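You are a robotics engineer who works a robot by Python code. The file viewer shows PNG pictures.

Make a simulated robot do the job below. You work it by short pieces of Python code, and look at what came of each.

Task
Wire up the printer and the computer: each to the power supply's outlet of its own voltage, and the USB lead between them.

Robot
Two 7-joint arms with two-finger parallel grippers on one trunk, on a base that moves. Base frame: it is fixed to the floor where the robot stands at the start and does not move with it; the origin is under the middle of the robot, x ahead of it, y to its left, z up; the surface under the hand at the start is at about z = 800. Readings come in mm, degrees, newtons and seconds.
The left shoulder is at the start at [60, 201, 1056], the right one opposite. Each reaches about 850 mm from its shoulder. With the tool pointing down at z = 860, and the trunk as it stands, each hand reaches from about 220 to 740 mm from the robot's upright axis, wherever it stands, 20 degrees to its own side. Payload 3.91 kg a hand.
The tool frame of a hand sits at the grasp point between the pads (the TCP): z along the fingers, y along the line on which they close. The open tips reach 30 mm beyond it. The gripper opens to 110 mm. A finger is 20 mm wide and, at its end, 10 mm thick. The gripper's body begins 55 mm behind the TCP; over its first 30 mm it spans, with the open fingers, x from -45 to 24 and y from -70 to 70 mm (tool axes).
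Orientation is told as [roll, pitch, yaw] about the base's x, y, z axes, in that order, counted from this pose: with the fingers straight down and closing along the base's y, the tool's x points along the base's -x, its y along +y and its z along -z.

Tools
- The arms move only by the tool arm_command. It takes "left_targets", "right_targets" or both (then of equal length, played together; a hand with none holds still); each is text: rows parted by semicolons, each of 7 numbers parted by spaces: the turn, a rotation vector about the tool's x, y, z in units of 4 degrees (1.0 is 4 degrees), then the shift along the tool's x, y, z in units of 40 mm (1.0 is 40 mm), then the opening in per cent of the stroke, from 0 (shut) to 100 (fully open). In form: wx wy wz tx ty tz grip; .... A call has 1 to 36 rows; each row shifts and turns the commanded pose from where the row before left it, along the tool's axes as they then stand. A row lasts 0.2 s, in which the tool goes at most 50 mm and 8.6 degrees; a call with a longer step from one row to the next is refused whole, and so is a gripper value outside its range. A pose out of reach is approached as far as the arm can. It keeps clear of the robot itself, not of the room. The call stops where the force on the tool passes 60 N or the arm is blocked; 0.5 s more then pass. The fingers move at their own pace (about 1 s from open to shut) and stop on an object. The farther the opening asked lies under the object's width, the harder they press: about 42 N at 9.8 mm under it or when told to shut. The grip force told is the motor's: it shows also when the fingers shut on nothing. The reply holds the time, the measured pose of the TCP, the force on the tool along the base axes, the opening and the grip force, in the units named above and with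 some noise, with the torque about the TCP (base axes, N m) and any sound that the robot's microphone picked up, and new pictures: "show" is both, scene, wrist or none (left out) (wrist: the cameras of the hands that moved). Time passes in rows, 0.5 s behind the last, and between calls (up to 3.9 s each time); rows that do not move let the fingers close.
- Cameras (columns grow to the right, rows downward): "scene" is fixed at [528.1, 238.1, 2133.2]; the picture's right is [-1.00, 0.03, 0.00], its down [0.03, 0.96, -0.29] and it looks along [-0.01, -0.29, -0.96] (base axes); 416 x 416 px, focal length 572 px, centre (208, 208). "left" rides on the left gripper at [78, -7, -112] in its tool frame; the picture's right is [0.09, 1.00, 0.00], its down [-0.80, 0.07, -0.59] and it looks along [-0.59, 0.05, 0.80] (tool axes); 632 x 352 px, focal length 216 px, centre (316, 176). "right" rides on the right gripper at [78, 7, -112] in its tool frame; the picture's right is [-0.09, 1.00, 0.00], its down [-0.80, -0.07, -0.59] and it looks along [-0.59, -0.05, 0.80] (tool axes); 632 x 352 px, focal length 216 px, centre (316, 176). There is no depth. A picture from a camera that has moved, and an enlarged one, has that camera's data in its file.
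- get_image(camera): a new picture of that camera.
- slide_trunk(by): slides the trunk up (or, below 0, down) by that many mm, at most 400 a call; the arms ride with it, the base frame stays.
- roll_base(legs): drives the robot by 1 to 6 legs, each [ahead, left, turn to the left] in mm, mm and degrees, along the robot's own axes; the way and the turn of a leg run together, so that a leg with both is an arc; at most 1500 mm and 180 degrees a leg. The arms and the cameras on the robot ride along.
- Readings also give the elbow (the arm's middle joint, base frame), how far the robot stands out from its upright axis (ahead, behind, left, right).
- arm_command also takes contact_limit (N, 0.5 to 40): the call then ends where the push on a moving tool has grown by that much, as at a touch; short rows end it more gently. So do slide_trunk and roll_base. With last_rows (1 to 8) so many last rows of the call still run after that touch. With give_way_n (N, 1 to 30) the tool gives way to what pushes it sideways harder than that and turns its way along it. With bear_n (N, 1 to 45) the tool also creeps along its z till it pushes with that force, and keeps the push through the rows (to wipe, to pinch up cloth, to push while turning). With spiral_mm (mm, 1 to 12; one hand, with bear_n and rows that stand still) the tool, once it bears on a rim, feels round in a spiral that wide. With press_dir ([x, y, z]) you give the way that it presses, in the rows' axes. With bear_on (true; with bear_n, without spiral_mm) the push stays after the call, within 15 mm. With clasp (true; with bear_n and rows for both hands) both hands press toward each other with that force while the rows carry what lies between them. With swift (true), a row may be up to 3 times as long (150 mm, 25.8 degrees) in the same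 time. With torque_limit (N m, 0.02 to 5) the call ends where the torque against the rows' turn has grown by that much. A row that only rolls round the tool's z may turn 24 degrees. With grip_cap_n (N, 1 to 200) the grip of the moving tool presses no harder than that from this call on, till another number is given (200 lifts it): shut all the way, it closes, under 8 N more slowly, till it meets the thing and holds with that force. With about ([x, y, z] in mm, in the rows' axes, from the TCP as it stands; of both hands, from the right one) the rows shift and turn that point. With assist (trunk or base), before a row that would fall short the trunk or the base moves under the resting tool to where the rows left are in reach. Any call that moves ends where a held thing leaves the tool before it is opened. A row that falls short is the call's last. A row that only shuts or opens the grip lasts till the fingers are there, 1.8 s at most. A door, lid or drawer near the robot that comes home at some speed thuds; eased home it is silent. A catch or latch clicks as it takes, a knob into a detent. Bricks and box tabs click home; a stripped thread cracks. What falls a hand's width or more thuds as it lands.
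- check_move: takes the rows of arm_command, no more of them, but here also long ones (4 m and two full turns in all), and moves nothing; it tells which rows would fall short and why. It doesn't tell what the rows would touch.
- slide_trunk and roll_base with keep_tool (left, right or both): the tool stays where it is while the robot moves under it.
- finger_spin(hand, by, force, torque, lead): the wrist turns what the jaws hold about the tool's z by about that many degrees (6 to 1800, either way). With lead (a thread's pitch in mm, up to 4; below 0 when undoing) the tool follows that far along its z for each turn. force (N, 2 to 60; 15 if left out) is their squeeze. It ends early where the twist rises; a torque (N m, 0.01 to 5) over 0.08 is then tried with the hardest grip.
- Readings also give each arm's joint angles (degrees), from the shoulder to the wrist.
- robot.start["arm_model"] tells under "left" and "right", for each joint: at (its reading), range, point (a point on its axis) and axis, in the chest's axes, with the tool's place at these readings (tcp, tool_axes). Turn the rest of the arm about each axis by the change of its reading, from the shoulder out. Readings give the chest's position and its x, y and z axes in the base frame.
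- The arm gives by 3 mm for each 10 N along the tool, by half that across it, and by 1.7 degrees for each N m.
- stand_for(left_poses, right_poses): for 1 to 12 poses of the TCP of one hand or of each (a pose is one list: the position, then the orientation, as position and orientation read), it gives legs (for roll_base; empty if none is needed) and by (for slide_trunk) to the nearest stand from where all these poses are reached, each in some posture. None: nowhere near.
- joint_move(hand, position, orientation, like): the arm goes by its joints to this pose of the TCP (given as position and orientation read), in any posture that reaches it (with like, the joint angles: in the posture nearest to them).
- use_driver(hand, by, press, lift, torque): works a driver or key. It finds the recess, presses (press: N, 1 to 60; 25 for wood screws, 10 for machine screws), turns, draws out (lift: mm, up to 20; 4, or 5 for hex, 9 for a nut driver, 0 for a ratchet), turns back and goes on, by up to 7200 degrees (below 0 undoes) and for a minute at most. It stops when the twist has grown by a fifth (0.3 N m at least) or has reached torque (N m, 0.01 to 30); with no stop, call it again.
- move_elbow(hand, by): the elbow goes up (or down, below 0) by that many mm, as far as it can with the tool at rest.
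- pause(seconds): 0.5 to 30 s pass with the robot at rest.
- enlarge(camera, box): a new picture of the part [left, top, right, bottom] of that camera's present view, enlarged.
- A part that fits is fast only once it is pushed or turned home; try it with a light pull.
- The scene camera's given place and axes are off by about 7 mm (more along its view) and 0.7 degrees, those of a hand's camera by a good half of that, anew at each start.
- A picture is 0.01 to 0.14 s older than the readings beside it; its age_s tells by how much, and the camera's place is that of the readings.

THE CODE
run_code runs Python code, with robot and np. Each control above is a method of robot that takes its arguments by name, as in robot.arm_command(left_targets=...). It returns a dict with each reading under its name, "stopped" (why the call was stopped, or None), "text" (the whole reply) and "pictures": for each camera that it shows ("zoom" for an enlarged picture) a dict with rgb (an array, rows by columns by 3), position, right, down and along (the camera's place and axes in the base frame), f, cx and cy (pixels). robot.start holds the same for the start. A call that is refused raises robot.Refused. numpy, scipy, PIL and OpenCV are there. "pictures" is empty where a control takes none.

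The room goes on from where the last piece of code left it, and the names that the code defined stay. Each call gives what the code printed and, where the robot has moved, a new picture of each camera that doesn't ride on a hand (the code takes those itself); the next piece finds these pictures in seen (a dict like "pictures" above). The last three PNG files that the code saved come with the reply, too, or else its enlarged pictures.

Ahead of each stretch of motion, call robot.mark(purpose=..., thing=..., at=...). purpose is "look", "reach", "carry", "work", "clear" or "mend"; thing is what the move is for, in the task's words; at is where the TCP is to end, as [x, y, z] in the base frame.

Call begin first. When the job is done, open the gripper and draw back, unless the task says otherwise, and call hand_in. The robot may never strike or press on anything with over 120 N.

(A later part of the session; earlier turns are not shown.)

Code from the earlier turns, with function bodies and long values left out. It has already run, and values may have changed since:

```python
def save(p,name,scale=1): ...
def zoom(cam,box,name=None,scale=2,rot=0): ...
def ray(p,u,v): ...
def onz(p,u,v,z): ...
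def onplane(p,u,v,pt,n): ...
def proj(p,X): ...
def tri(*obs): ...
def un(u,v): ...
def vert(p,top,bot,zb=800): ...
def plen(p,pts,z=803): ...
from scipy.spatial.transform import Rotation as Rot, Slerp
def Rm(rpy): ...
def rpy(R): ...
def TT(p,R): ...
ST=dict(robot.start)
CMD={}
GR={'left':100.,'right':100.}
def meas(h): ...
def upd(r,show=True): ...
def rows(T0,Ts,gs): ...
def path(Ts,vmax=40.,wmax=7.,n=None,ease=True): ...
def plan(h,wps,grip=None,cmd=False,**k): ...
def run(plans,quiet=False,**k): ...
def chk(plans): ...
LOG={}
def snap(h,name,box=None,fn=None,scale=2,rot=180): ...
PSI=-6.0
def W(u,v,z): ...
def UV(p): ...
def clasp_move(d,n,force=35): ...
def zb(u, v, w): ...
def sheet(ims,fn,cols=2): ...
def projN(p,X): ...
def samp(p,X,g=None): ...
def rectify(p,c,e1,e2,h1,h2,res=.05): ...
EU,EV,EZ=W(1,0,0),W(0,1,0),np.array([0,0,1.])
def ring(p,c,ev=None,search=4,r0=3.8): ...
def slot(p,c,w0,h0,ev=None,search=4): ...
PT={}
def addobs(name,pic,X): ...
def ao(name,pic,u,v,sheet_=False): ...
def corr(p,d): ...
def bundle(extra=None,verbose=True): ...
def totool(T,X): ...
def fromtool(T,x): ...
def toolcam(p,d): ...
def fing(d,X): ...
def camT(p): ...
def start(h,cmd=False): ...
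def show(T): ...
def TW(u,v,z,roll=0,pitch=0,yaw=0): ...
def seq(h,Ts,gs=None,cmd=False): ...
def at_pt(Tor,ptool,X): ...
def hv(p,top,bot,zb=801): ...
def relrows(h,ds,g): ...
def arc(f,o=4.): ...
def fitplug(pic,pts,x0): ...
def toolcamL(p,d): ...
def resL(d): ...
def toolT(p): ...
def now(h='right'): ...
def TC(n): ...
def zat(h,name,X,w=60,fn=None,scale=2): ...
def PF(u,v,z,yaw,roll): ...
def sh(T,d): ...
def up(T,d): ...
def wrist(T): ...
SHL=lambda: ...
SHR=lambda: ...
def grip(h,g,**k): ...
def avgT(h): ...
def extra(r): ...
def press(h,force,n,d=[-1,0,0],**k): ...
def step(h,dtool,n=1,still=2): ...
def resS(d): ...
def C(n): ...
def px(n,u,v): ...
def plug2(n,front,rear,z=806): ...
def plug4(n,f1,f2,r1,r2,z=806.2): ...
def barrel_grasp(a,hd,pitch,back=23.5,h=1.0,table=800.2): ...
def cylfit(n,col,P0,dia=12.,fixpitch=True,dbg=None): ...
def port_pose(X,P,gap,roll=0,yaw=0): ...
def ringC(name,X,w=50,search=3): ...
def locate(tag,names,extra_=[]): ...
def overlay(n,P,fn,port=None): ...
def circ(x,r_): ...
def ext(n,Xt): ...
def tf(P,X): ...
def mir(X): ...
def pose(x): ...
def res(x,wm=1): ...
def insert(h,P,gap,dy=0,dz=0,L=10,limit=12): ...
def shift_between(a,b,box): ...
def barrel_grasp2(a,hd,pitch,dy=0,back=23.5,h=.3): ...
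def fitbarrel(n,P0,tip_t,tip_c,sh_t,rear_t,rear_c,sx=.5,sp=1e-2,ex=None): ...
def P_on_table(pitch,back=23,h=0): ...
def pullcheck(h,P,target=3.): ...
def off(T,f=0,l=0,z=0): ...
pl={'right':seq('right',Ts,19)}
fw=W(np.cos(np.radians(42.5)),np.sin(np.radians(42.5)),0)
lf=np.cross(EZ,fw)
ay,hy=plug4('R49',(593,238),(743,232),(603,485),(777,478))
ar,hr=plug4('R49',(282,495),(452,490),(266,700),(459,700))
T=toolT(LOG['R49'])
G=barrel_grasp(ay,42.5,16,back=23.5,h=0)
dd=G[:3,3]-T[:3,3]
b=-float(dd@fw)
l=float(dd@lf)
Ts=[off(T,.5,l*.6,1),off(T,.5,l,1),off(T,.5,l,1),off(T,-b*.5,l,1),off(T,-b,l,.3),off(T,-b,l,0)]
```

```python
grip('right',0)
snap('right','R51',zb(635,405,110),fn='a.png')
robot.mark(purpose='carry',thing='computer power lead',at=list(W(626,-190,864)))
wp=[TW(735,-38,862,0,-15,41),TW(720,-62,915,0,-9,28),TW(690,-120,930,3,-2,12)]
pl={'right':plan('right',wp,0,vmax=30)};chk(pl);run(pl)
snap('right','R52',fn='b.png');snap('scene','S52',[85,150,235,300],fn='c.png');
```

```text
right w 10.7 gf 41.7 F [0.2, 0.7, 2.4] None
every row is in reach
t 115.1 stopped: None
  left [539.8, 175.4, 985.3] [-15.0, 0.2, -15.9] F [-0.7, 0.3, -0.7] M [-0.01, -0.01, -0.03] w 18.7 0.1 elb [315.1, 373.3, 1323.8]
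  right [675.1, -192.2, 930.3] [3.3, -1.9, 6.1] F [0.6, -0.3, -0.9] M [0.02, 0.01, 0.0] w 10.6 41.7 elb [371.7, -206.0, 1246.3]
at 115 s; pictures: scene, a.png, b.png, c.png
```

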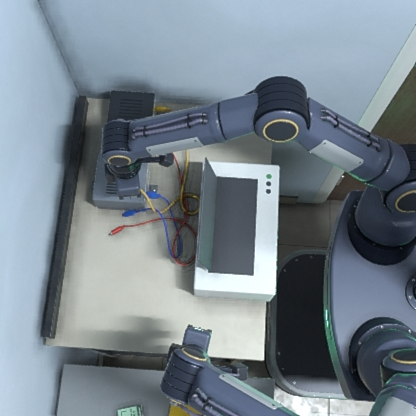

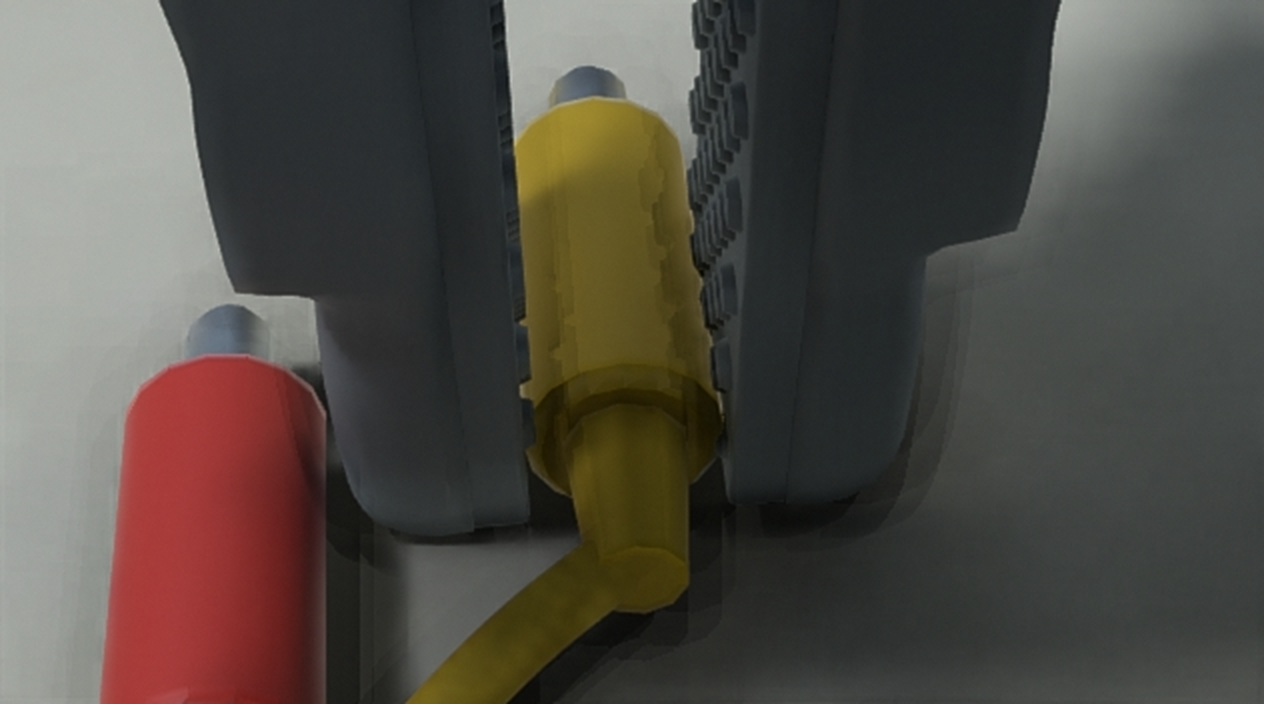

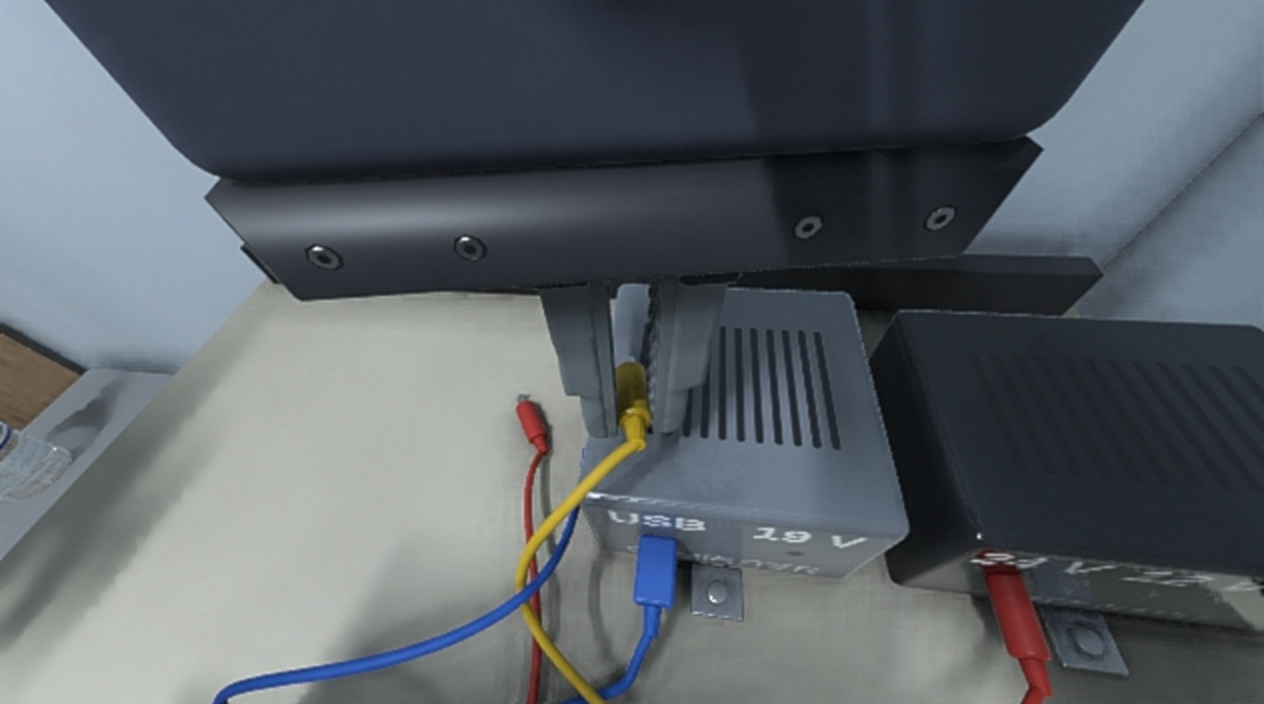

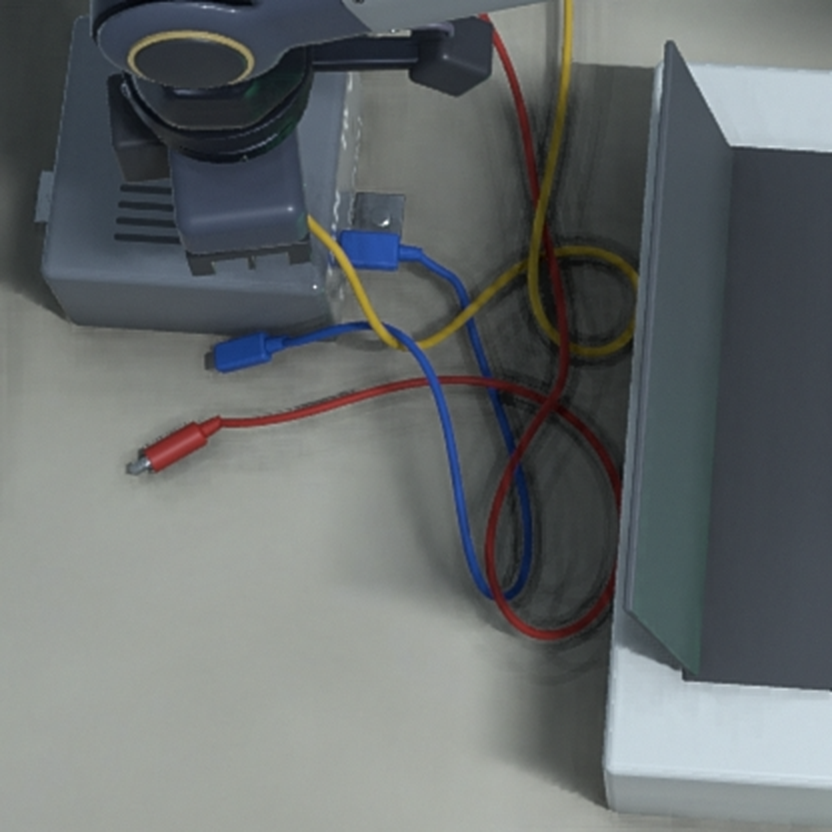

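```python
PY2=fitbarrel('R51',P_on_table(15.9,23.5),66,587,98,363,625,sx=(5,.3),sp=.5);print(PY2)
GP=port_pose(PT['pc19'],PY2,5,12);print(show(GP))
wp=[TW(655,-195,924,12,-3,0),TW(627,-198,903,12,-11,-3),GP]
pl={'right':plan('right',wp,0,vmax=26,wmax=5)};chk(pl)
print([tuple(UV(fromtool(T@PY2,[10,0,0])).round()) for T in pl['right'][1]][-6:]);print([tuple(UV(fromtool(T,[100,7,-120])).round()) for T in pl['right'][1]])
run(pl);print(show(now()))
snap('right','R53',fn='a.png');snap('right','R53y',zb(635,405,110));overlay('R53y',PY2,'b.png');snap('scene','S53',[85,150,235,300],fn='c.png');
```

```text
[ 2.01 -0.31 -0.07 -0.52 -0.29] [-0.49 -0.12 -0.39  0.68  0.1   0.4  -0.24 -1.05 -0.29]
[[ -0.96  -0.    -0.28 -16.41]
 [ -0.01   1.    -0.    -0.4 ]
 [  0.28   0.    -0.96  29.85]
 [  0.     0.     0.     1.  ]]
uvz [ 625.42 -188.58  863.22] rpy [ 12.5  -16.11  -3.22]
every row is in reach
[(np.float64(692.0), np.float64(-182.0), np.float64(895.0)), (np.float64(672.0), np.float64(-191.0), np.float64(890.0)), (np.float64(660.0), np.float64(-193.0), np.float64(881.0)), (np.float64(659.0), np.float64(-191.0), np.float64(862.0)), (np.float64(660.0), np.float64(-186.0), np.float64(847.0)), (np.float64(660.0), np.float64(-184.0), np.float64(840.0))]
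[(np.float64(587.0), np.float64(-150.0), np.float64(1046.0)), (np.float64(583.0), np.float64(-166.0), np.float64(1045.0)), (np.float64(574.0), np.float64(-190.0), np.float64(1044.0)), (np.float64(561.0), np.float64(-210.0), np.float64(1041.0)), (np.float64(534.0), np.float64(-212.0), np.float64(1030.0)), (np.float64(510.0), np.float64(-210.0), np.float64(1009.0)), (np.float64(500.0), np.float64(-207.0), np.float64(979.0)), (np.float64(497.0), np.float64(-203.0), np.float64(959.0)), (np.float64(496.0), np.float64(-200.0), np.float64(949.0))]
t 117.9 stopped: None
  left [539.7, 175.1, 985.3] [-15.0, 0.2, -15.9] F [-0.1, 0.4, -0.2] M [-0.01, 0.0, 0.0] w 18.7 0.1 elb [318.8, 374.2, 1326.5]
  right [600.8, -253.3, 863.1] [12.6, -16.3, -9.5] F [0.3, 0.7, -1.3] M [0.03, 0.02, 0.0] w 10.6 42.0 elb [316.1, -281.6, 1277.1]
uvz [ 625.31 -187.71  863.04] rpy [ 12.63 -16.25  -3.44]
at 118 s; pictures: scene, a.png, b.png, c.png
```

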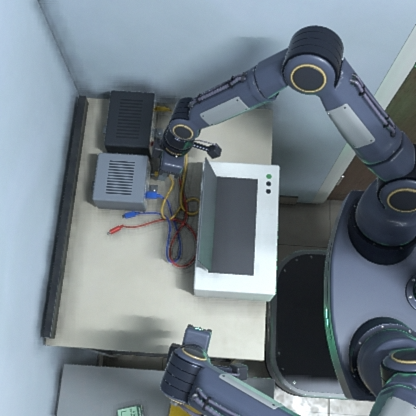

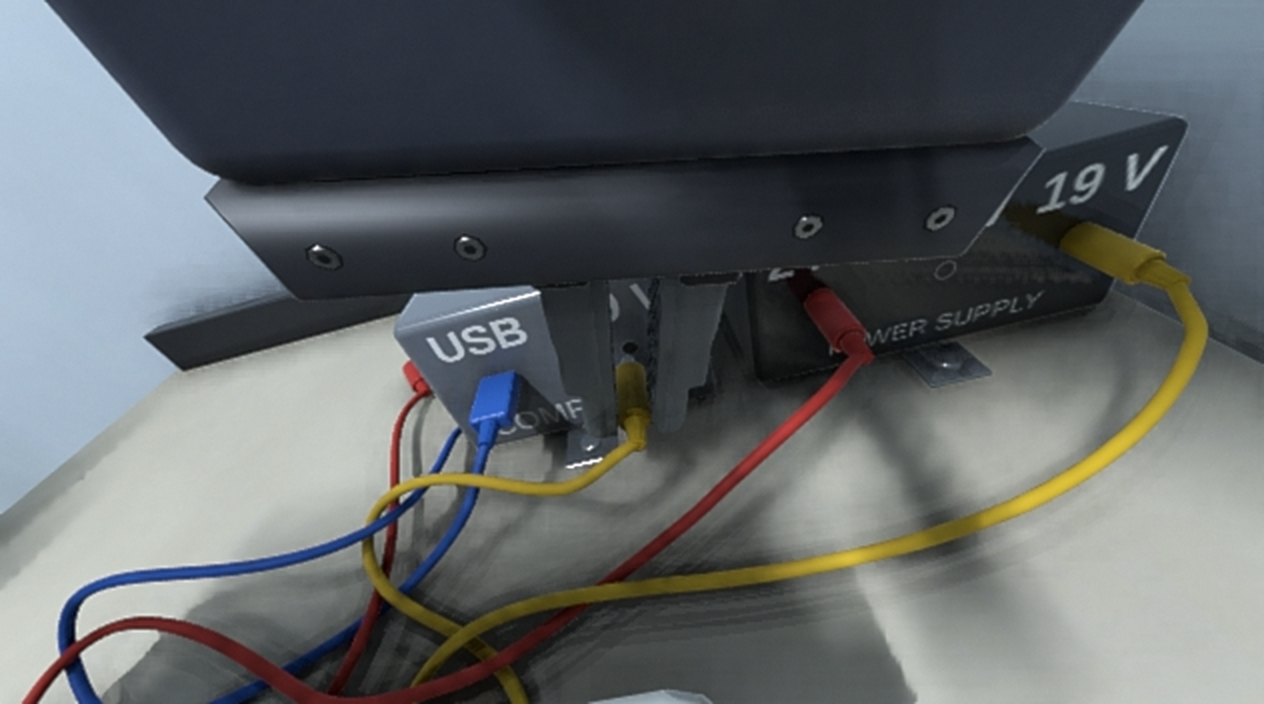

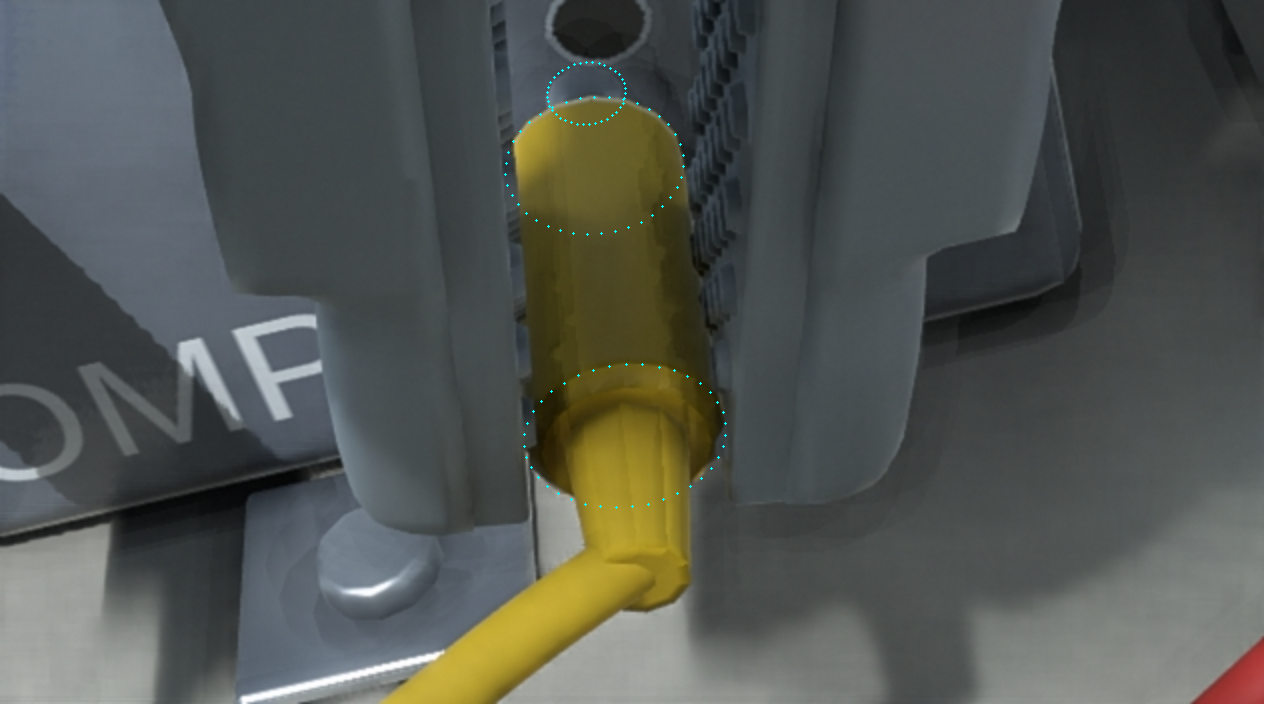

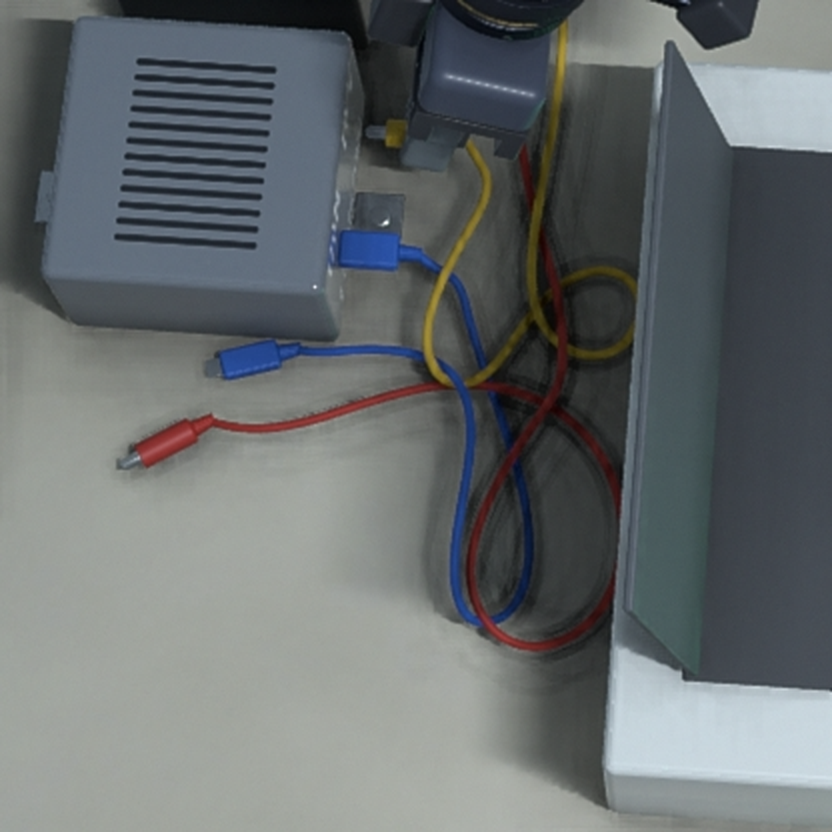

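```python
d=locate('R53',['pc19','ps12'])
T=toolT(LOG['R53pc19']);p=C('R53pc19');Y,_,_=ring(p,PT['pc19']+d,search=1);port=onplane(p,*proj(p,Y),PT['pc19']+d,EU)
q=totool(T@PY2,port);print('port in plug',q,'axis',UV((T@PY2)[:3,0])*57.3)
if abs(q[1])<3 and abs(q[2])<3 and 12<q[0]<20:
    robot.mark(purpose='work',thing='computer power lead',at=list(T[:3,3]+q[0]*EU))
    r=insert('right',PY2,q[0]-10,q[1],q[2],limit=14)
    snap('right','R54y',zb(635,405,110));overlay('R54y',PY2,'a.png')
    if 'snap' in r['text'] and UV(ST['right_contact_force'])[0]<1.5: pullcheck('right',PY2,2.5)
snap('right','R55y',zb(635,405,110));overlay('R55y',PY2,'b.png')
```

```text
pc19 [ 664.6  -184.59  840.14] r 3.56 s 119
ps12 [ 663.58 -309.3   840.26] r 3.56 s 163
shift [ 1.36 -0.55 -0.58] [ 0.14 -0.17 -0.09  0.13  0.87 -0.46 -0.39]
port in plug [16.4  -1.45 -0.2 ] axis [57.3  -0.18  0.15]
moved [16.14 -2.43  1.1 ] F [-10.    -0.55   5.2 ] w 10.6 ['heard: snap']
moved [-0.32  0.17 -0.3 ] F [ 2.83 -2.02 -0.1 ] mean [ 2.38 -1.05  1.59] []
pull 2.3740504602751047
at 121 s; pictures: scene, a.png, b.png
```

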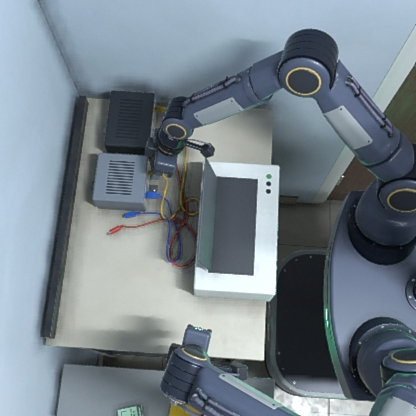

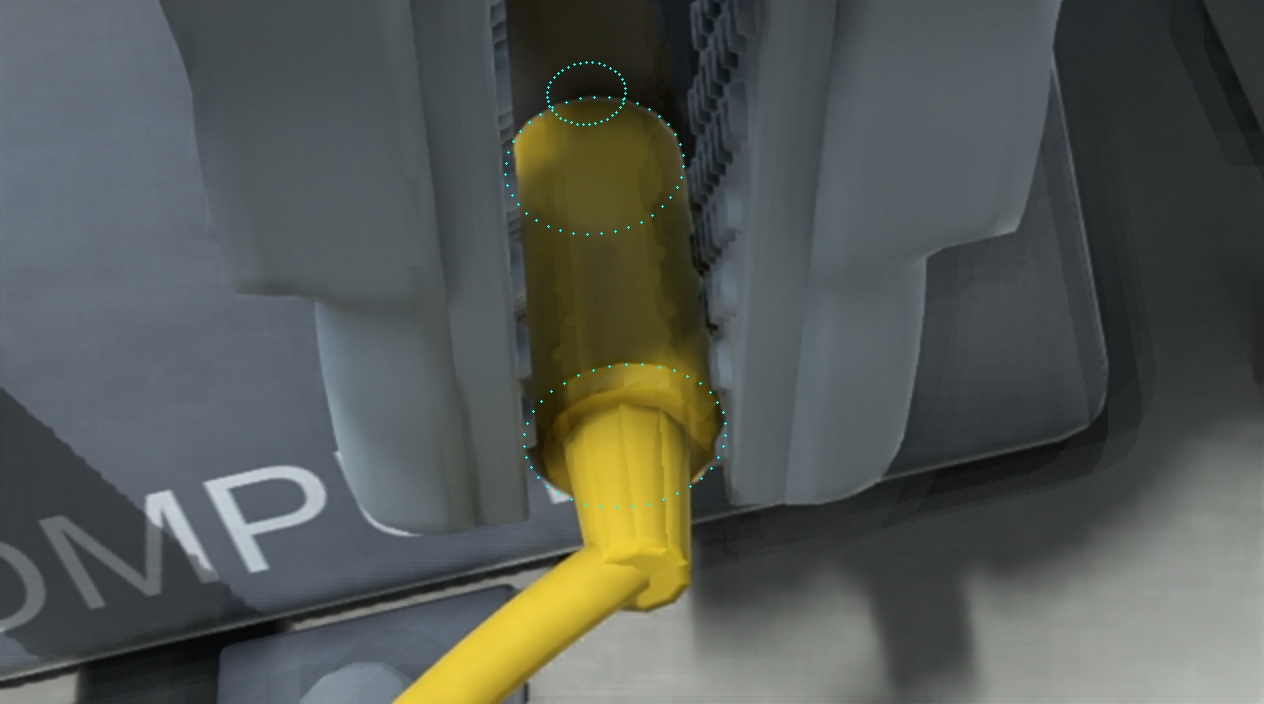

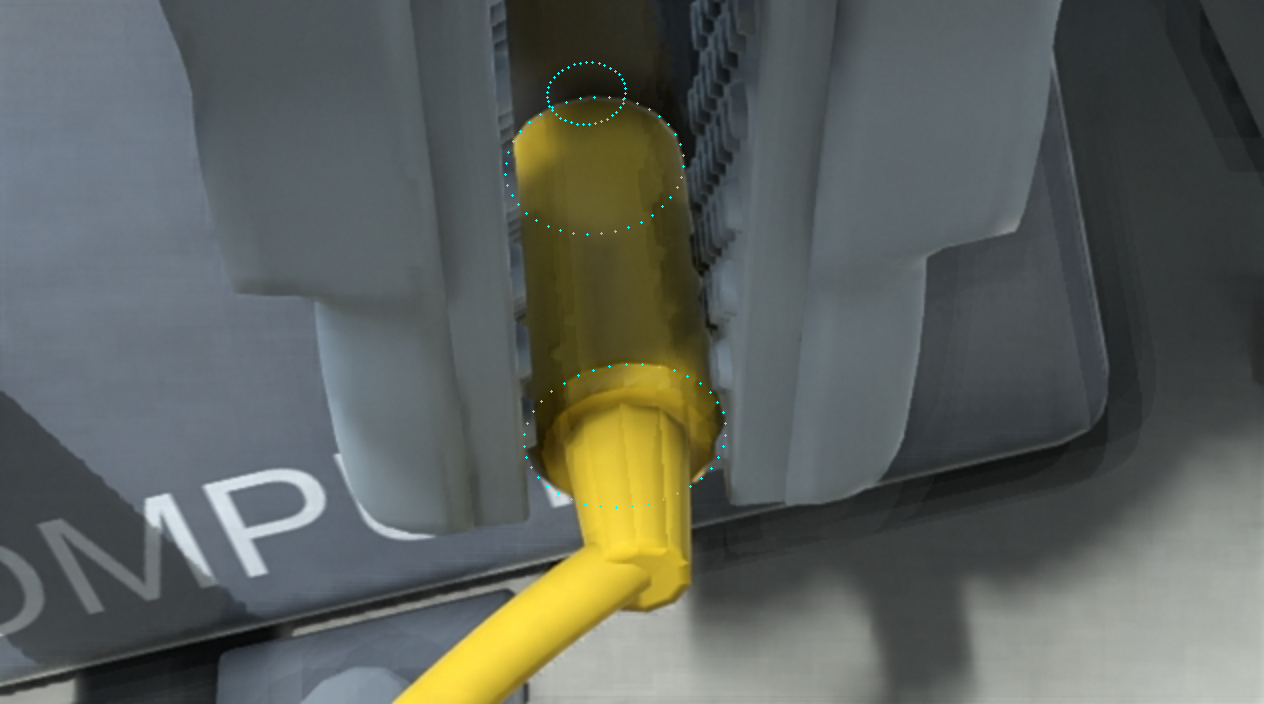

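```python
robot.mark(purpose='clear',thing='computer power lead',at=list(W(640,-200,905)))
r=robot.arm_command(right_targets='0 0 0 %.4f %.4f %.4f 0;0 0 0 0 0 0 23'%tuple(PY2[:3,0]*1./40));GR['right']=23.;upd(r,False)
ab,hb,_=plug2('S53',(222,365),(277,354),z=808);print(ab,hb)
pre=TW(692,-62,880,0,-14,14)
pl={'right':plan('right',[sh(now(),[0,0,-28]),TW(652,-195,920,10,-3,0),TW(672,-120,922,2,-3,8),pre],23,vmax=32)};chk(pl)
print([tuple(int(x) for x in UV(fromtool(T,[100,7,-120]))) for T in pl['right'][1]])
robot.mark(purpose='reach',thing='USB lead',at=list(W(700,-70,835)))
run(pl);print(show(now()))
snap('right','R56',fn='a.png');zat('right','R56z',W(700,-82,806),130,fn='b.png');
```

```text
[714.23 -82.54 808.  ] 15.6
every row is in reach
[(504, -203, 956), (501, -207, 977), (519, -208, 1009), (543, -208, 1033), (556, -181, 1035), (562, -148, 1036), (569, -120, 1033), (569, -100, 1007), (568, -90, 984), (567, -85, 972)]
t 125.2 stopped: stopped in row 10 (right hand): the force on the tool passed its limit at 66 N (the readings are from after the stop); the commanded pose is now the measured one
  left [539.5, 174.8, 984.8] [-15.0, 0.2, -16.0] F [0.3, -0.1, -0.4] M [0.02, 0.01, -0.01] w 18.7 0.0 elb [313.2, 372.7, 1324.9]
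  right [677.9, -142.4, 904.3] [-3.1, -12.6, 7.7] F [0.6, 3.7, 4.0] M [-0.04, -0.01, 0.02] w 30.3 0.2 elb [363.4, -172.9, 1266.3]
uvz [688.67 -70.89 903.75] rpy [ -3.18 -12.54  13.73]
at 125 s; hardest force stop 66 N; pictures: scene, a.png, b.png
```

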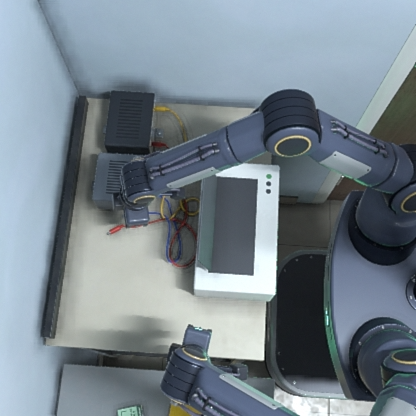

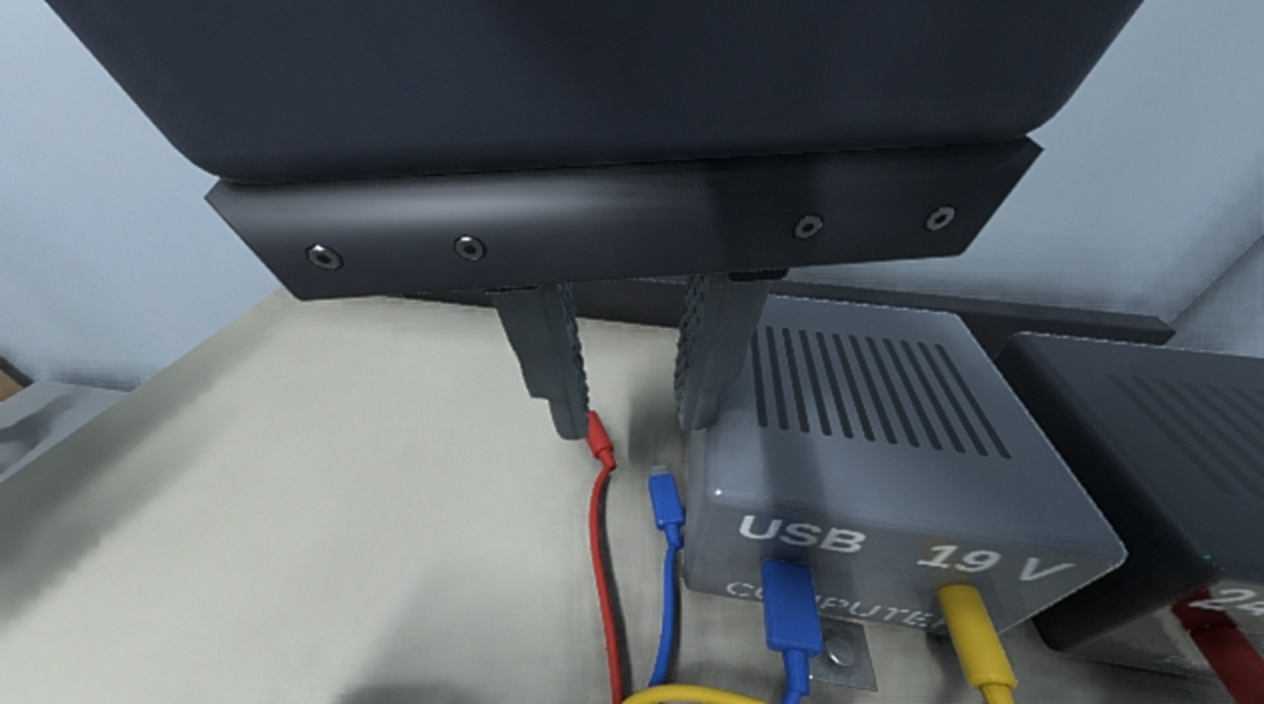

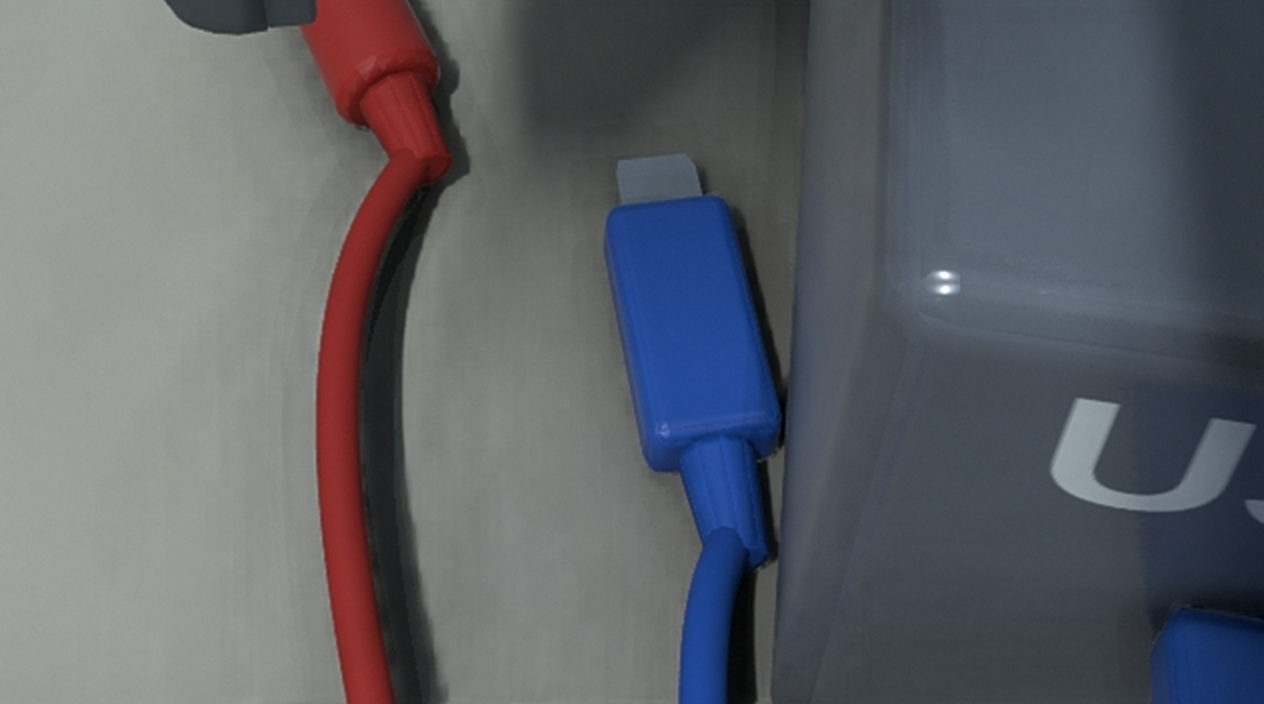

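```python
p=C('R56z');T=toolT(LOG['R56z'])
print('wall',[UV(onz(p,*un(u,v),z)) for u,v,z in[(810,5,802),(790,400,802),(772,700,802)]],'top edge',[UV(onz(p,*un(u,v),870)) for u,v in[(880,20),(880,280)]])
ab,hb=plug4('R56z',(605,222),(728,205),(645,438),(780,420),z=807)
print('tip',[UV(onz(p,*un(u,v),804.7)) for u,v in[(617,161),(692,155)]],'red',[UV(onz(p,*un(u,v),803)) for u,v in[(385,260),(360,450),(392,690)]])
print('finger',[UV(fromtool(T,[x,-15-10,28.4])) for x in(-10,10)])
snap('right','R56p',zb(880,620,330),fn='a.png');
```

```text
wall [array([747.51, -97.95, 802.  ]), array([699.05, -97.99, 802.  ]), array([671.03, -97.78, 802.  ])] top edge [array([691.52, -97.67, 870.  ]), array([670.2, -98. , 870. ])]
shoulder [714.47 -84.26 807.  ] heading 16.0 len 23.1 dia 12.8
tip [array([721.43, -78.54, 804.7 ]), array([723.42, -86.26, 804.7 ])] red [array([707.21, -56.6 , 803.  ]), array([687.17, -58.15, 803.  ]), array([666.44, -65.21, 803.  ])]
finger [array([710.14, -92.96, 879.59]), array([691.18, -97.59, 875.25])]
Traceback (most recent call last):
  File "code83", line 7, in <module>
    snap('right','R56p',zb(880,620,330),fn='a.png');
    ~~~~^^^^^^^^^^^^^^^^^^^^^^^^^^^^^^^^^^^^^^^^^^^
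  File "code8", line 57, in snap
    p=robot.get_image(camera=h)['pictures'][h] if box is None else zoom(h,box)
                                                                   ~~~~^^^^^^^
  File "code2", line 3, in zoom
    r=robot.enlarge(camera=cam,box=[int(b) for b in box]); z=r['pictures']['zoom']
Refused: -49 is not a number from 0 to 352
at 125 s; pictures: none, as the robot has not moved
```

```python
wD=10.;eR=[0,-wD/2,28.4]
RD=TW(0,0,0,-13,0,16)
Pb=PF(ab[0],ab[1],800.2,hb,0)
hov=at_pt(RD,eR,fromtool(Pb,[-2,3.3,12]))
def clear_wall(T,w):
    pts=[[x,-(w/2+t),z] for x,t,z in[(10,10,28.4),(12.5,16.5,6),(13,18,-30),(13,21,-44)]]
    q=np.array([UV(fromtool(T,p_)) for p_ in pts]);q=q[q[:,2]<879];return round(float(q[:,1].min()+98),1) if len(q) else 99
T0=now()
pl={'right':plan('right',[up(T0,[2,10,4]),at_pt(TW(0,0,0,-9,-5,15),eR,W(708,-72,845)),hov],[14,9,9],vmax=22)}
print([clear_wall(T,g*1.1) for T,g in zip(pl['right'][1],pl['right'][2])]);chk(pl)
robot.mark(purpose='mend',thing='USB lead',at=list(hov[:3,3]))
run(pl,contact_limit=6);print(show(now()),UV(fromtool(now(),eR)))
zat('right','R57',W(705,-80,806),120,fn='b.png');
```

```text
[11.3, 17.3, 10.4, 7.5, 4.2, 2.4]
every row is in reach
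t 128.8 stopped: None
  left [539.4, 173.4, 985.3] [-15.0, 0.2, -16.0] F [0.1, 0.9, 0.2] M [0.01, 0.01, 0.01] w 18.7 0.0 elb [316.3, 373.7, 1321.8]
  right [695.5, -146.9, 840.6] [-12.6, 0.1, 9.8] F [0.4, 0.2, 0.6] M [-0.03, 0.05, 0.0] w 10.2 0.0 elb [413.9, -135.9, 1186.5]
uvz [706.25 -71.33 838.76] rpy [-12.75   0.18  15.88] [709.21 -82.07 812.17]
at 129 s; pictures: scene, b.png
```

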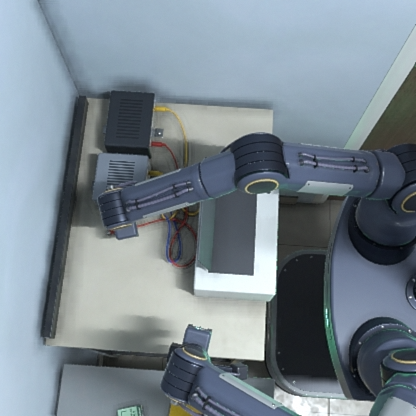

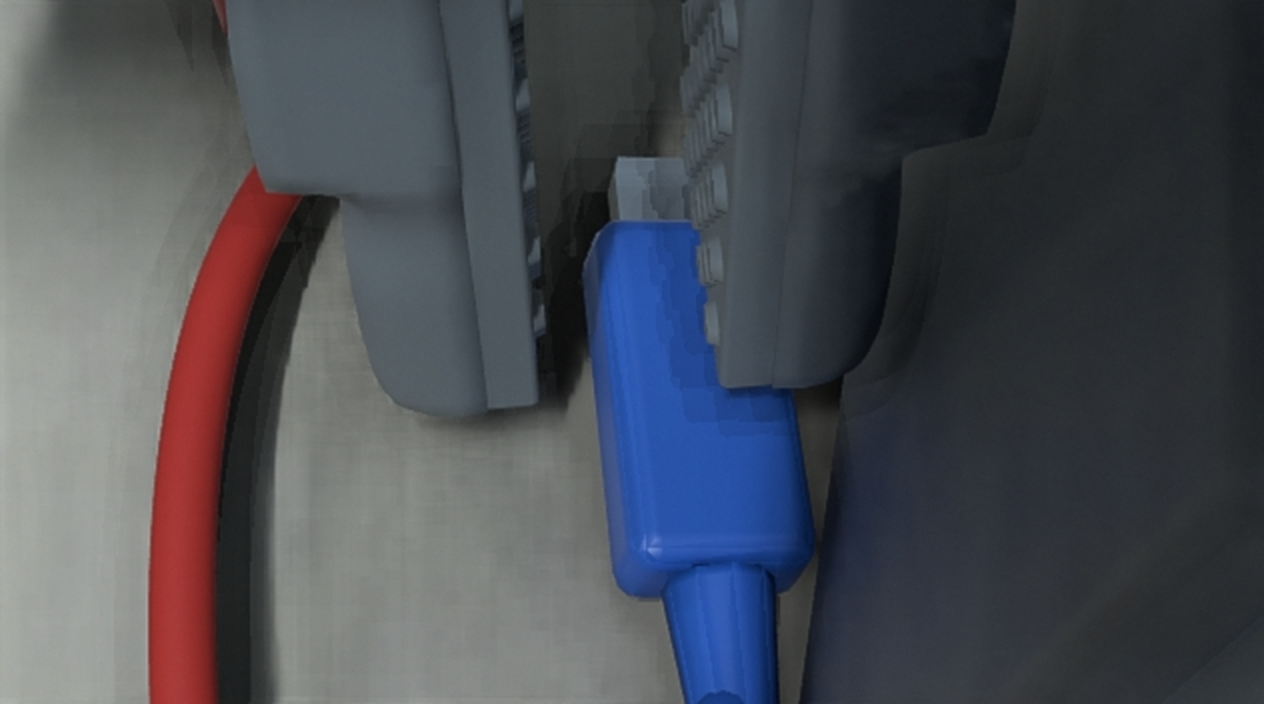

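```python
snap('right','k0',fn='a.png'); snap('scene','k0s',fn='b.png')
print(GR, ab, hb, eR)
```

```text
{'left': 17.0, 'right': 9.0} [714.47 -84.26 807.  ] 15.95274910405772 [0, -5.0, 28.4]
at 129 s; pictures: a.png, b.png
```

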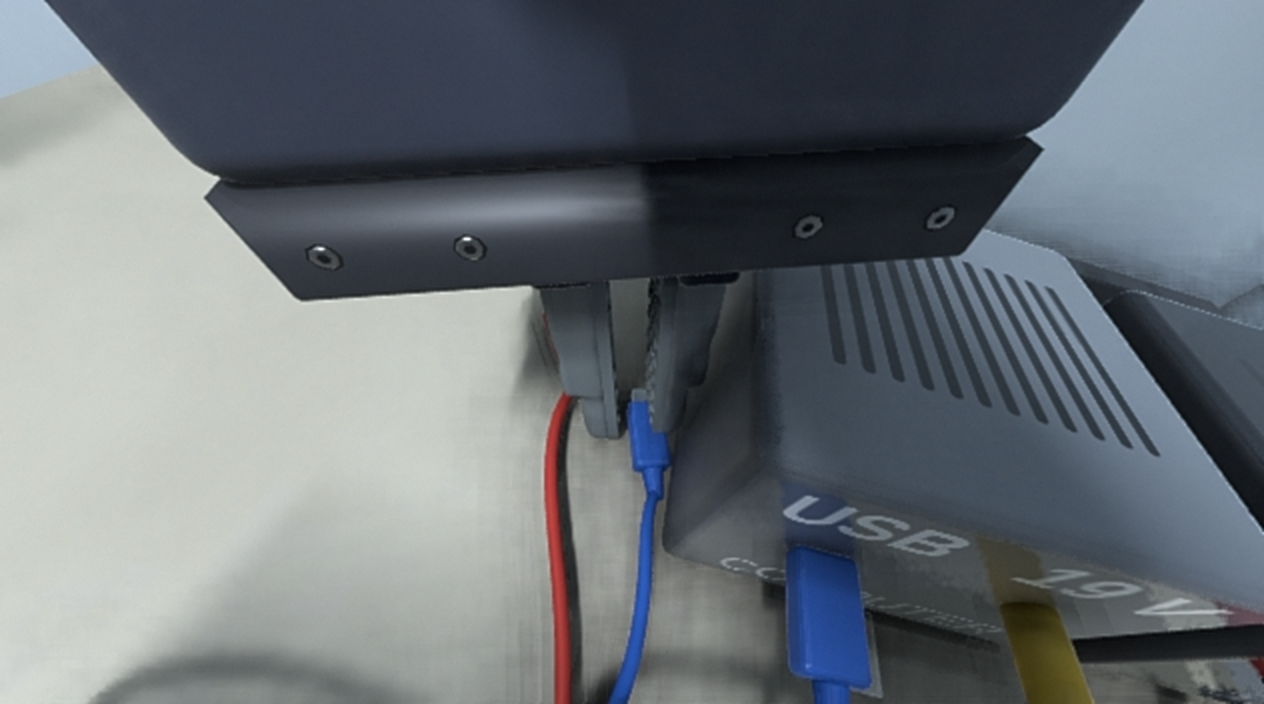

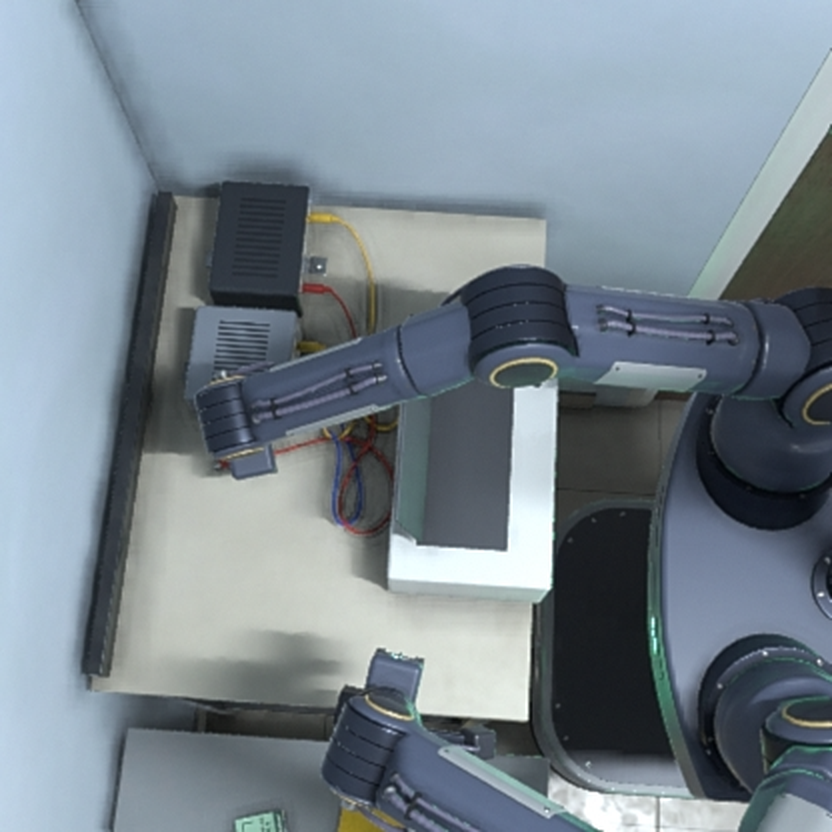

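```python
T0=now('right');print(show(T0),UV(fromtool(T0,eR)),ST['right_contact_force'])
robot.mark(purpose='reach',thing='USB lead, small plug',at=list(map(float,up(T0,[0,0,-4.5])[:3,3])))
r=run({'right':relrows('right',[W(0,0,-d) for d in (1.5,3,4,5,5.8,6.5)],GR['right'])},contact_limit=2)
T0=now('right');print(show(T0),UV(fromtool(T0,eR)),UV(ST['right_contact_force']))
snap('right','k1',zb(640,440,110),fn='a.png')
```

```text
uvz [706.25 -71.33 838.76] rpy [-12.75   0.18  15.88] [709.21 -82.07 812.17] [0.4, 0.2, 0.6]
t 130.3 stopped: stopped in row 5 (right hand): the force on the tool changed by as much as was asked; the commanded pose now lies on the row's line, as far along as the tool got
  left [539.3, 173.5, 985.2] [-15.0, 0.2, -16.0] F [0.0, -0.4, 0.3] M [0.02, -0.02, -0.04] w 18.7 0.0 elb [316.3, 373.7, 1321.8]
  right [696.8, -146.7, 835.6] [-12.7, 0.1, 9.6] F [-0.1, -0.6, -0.2] M [-0.01, 0.03, -0.01] w 10.2 0.1 elb [411.2, -130.8, 1184.8]
uvz [706.75 -72.38 835.59] rpy [-12.75   0.16  15.73] [709.7  -83.13 808.99] [-0.04 -0.61 -0.2 ]
at 130 s; pictures: scene, a.png
```

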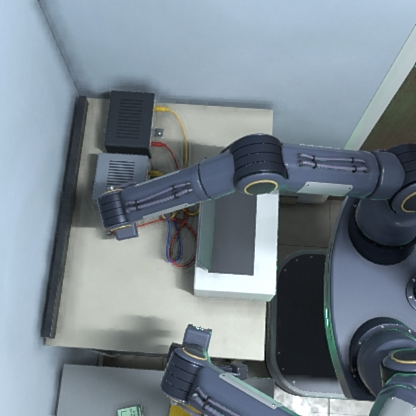

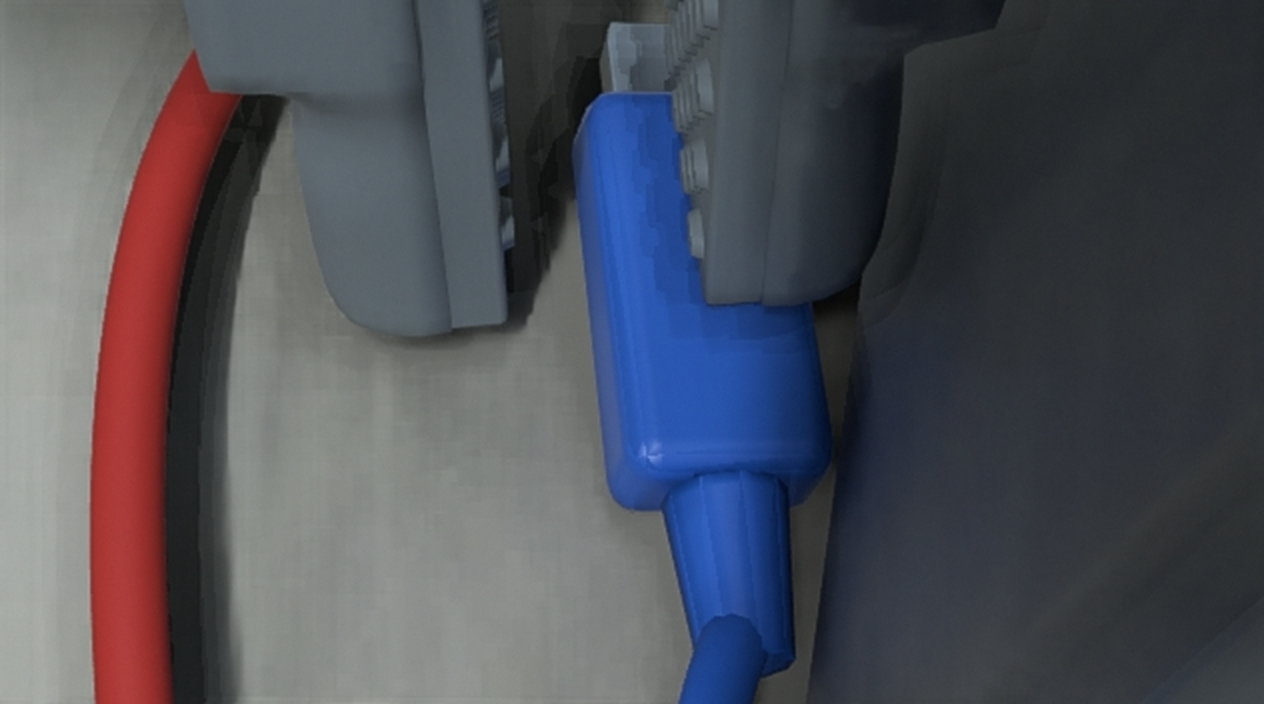

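```python
p=C('k1')
def g1(n,u,v,z): return UV(onz(C(n),*un(u,v),z)).round(1)
print('red', [g1('k1',*a,802.2) for a in [(215,75),(165,170),(137,300),(128,450),(135,690)]])
print('red edges',g1('k1',92,450,802.2),g1('k1',165,450,802.2))
print('wall',[g1('k1',*a,800.2) for a in [(860,290),(835,450),(808,690)]])
print('plug top corners',[g1('k1',*a,807.5) for a in [(595,98),(640,462),(828,455)]])
print('plug bottom', g1('k1',615,505,801))
print('relief',g1('k1',730,490,804.2),g1('k1',745,665,804.2))
T=toolT(LOG['k1'])
for q in ([9.7,-5.1,28.4],[9.7,5.1,28.4],[9.7,15,28.4],[9.7,-15,28.4]):
    X=fromtool(T,q);x,y=proj(p,X);print(q,UV(X).round(1),(1264-2*x).round(),(704-2*y).round())
```

```text
red [array([711.4, -54.3, 802.2]), array([703.9, -53.2, 802.2]), array([694.9, -54.1, 802.2]), array([685.7, -56.4, 802.2]), array([672.6, -60.7, 802.2])]
red edges [685.1 -54.4 802.2] [686.2 -58.4 802.2]
wall [array([709.9, -98.4, 800.2]), array([698.3, -98.1, 800.2]), array([683. , -98.3, 800.2])]
plug top corners [array([714. , -78. , 807.5]), array([690.6, -85. , 807.5]), array([694.2, -95.9, 807.5])]
plug bottom [690.7 -85.  801. ]
relief [692.  -91.1 804.2] [681.9 -93.5 804.2]
[9.7, -5.1, 28.4] [700.4 -85.8 809. ] 687.0 307.0
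[9.7, 5.1, 28.4] [697.7 -76.3 806.8] 517.0 321.0
[9.7, 15, 28.4] [695.1 -67.  804.6] 351.0 336.0
[9.7, -15, 28.4] [703.  -95.1 811.2] 850.0 292.0
at 130 s; pictures: none, as the robot has not moved
```

```python
T0=toolT(LOG['k1'])
Pb0=PF(715.6,-83.5,804.2,16.6,0)
e0=fromtool(T0,eR);el=totool(Pb0,e0);print(el)
gc0=UV(fromtool(Pb0,[-13,0,0]));print(gc0)
r0=rpy(Rot.from_euler('z',-PSI,degrees=True).as_matrix()@T0[:3,:3]);print(r0)
Ts=[T0,T0]
N=9
for k in range(1,N+1):
    s=k/N;s=s*s*(3-2*s)*.5+.5*s
    hd=16.6-10.6*s;gc=gc0+np.array([0,(-69.5-gc0[1])*s,0])
    P=sh(PF(*gc,hd,0),[13,0,0])
    lean=r0[0]+(-17.5-r0[0])*min(1,k/4)
    Ts.append(at_pt(TW(0,0,0,lean,r0[1],r0[2]-10.6*s),eR,fromtool(P,el)))
for T in Ts[1:]: print(show(T),UV(fromtool(T,[0,15,28.4])).round(1))
dvert=Ts[6][:3,:3].T@np.array([0,0,-1.]);print(dvert)
robot.mark(purpose='work',thing='USB lead, small plug',at=list(map(float,Ts[-1][:3,3])))
r=run({'right':(T0,Ts,[GR['right']]*len(Ts))},bear_n=4,press_dir=list(map(float,dvert)))
T1=now('right');print(show(T1),UV(fromtool(T1,eR)),UV(ST['right_contact_force']),extra(r))
snap('right','k2',zb(640,440,130),fn='a.png')
```

```text
[-5.55  2.04  4.79]
[703.14 -87.21 804.2 ]
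[-12.75   0.16  15.73]
uvz [706.75 -72.38 835.59] rpy [-12.75   0.16  15.73] [704.4 -64.4 804.6]
uvz [706.81 -70.61 835.35] rpy [-13.94   0.16  14.96] [704.7 -63.2 804.2]
uvz [706.96 -68.36 835.11] rpy [-15.12   0.16  13.88] [705.2 -61.5 803.8]
uvz [707.2  -65.76 834.85] rpy [-16.31   0.16  12.59] [705.7 -59.5 803.4]
uvz [707.5  -62.96 834.58] rpy [-17.5    0.16  11.17] [706.3 -57.3 803. ]
uvz [707.92 -60.62 834.58] rpy [-17.5    0.16   9.7 ] [706.9 -55.  803. ]
uvz [708.33 -58.37 834.58] rpy [-17.5    0.16   8.27] [707.4 -52.7 803. ]
uvz [708.7  -56.32 834.58] rpy [-17.5    0.16   6.98] [707.9 -50.6 803. ]
uvz [709.01 -54.63 834.58] rpy [-17.5    0.16   5.9 ] [708.3 -48.9 803. ]
uvz [709.22 -53.43 834.58] rpy [-17.5    0.16   5.13] [708.6 -47.7 803. ]
[-0.    0.3   0.95]
t 132.8 stopped: None
  left [540.3, 173.4, 985.4] [-15.0, 0.1, -16.1] F [0.1, -0.7, -1.0] M [0.0, -0.01, -0.03] w 18.7 0.0 elb [316.3, 373.7, 1321.8]
  right [700.2, -129.3, 833.1] [-17.4, 0.5, -0.9] F [-4.3, -1.9, 7.4] M [-0.03, 0.1, 0.02] w 9.7 0.1 elb [420.8, -100.8, 1162.0]
uvz [708.68 -53.85 833.09] rpy [-17.51   0.45   5.14] [709.67 -67.13 807.52] [-4.08 -2.34  7.4 ] ['stops so far: 1, the hardest at 66 N']
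at 133 s; pictures: scene, a.png
```

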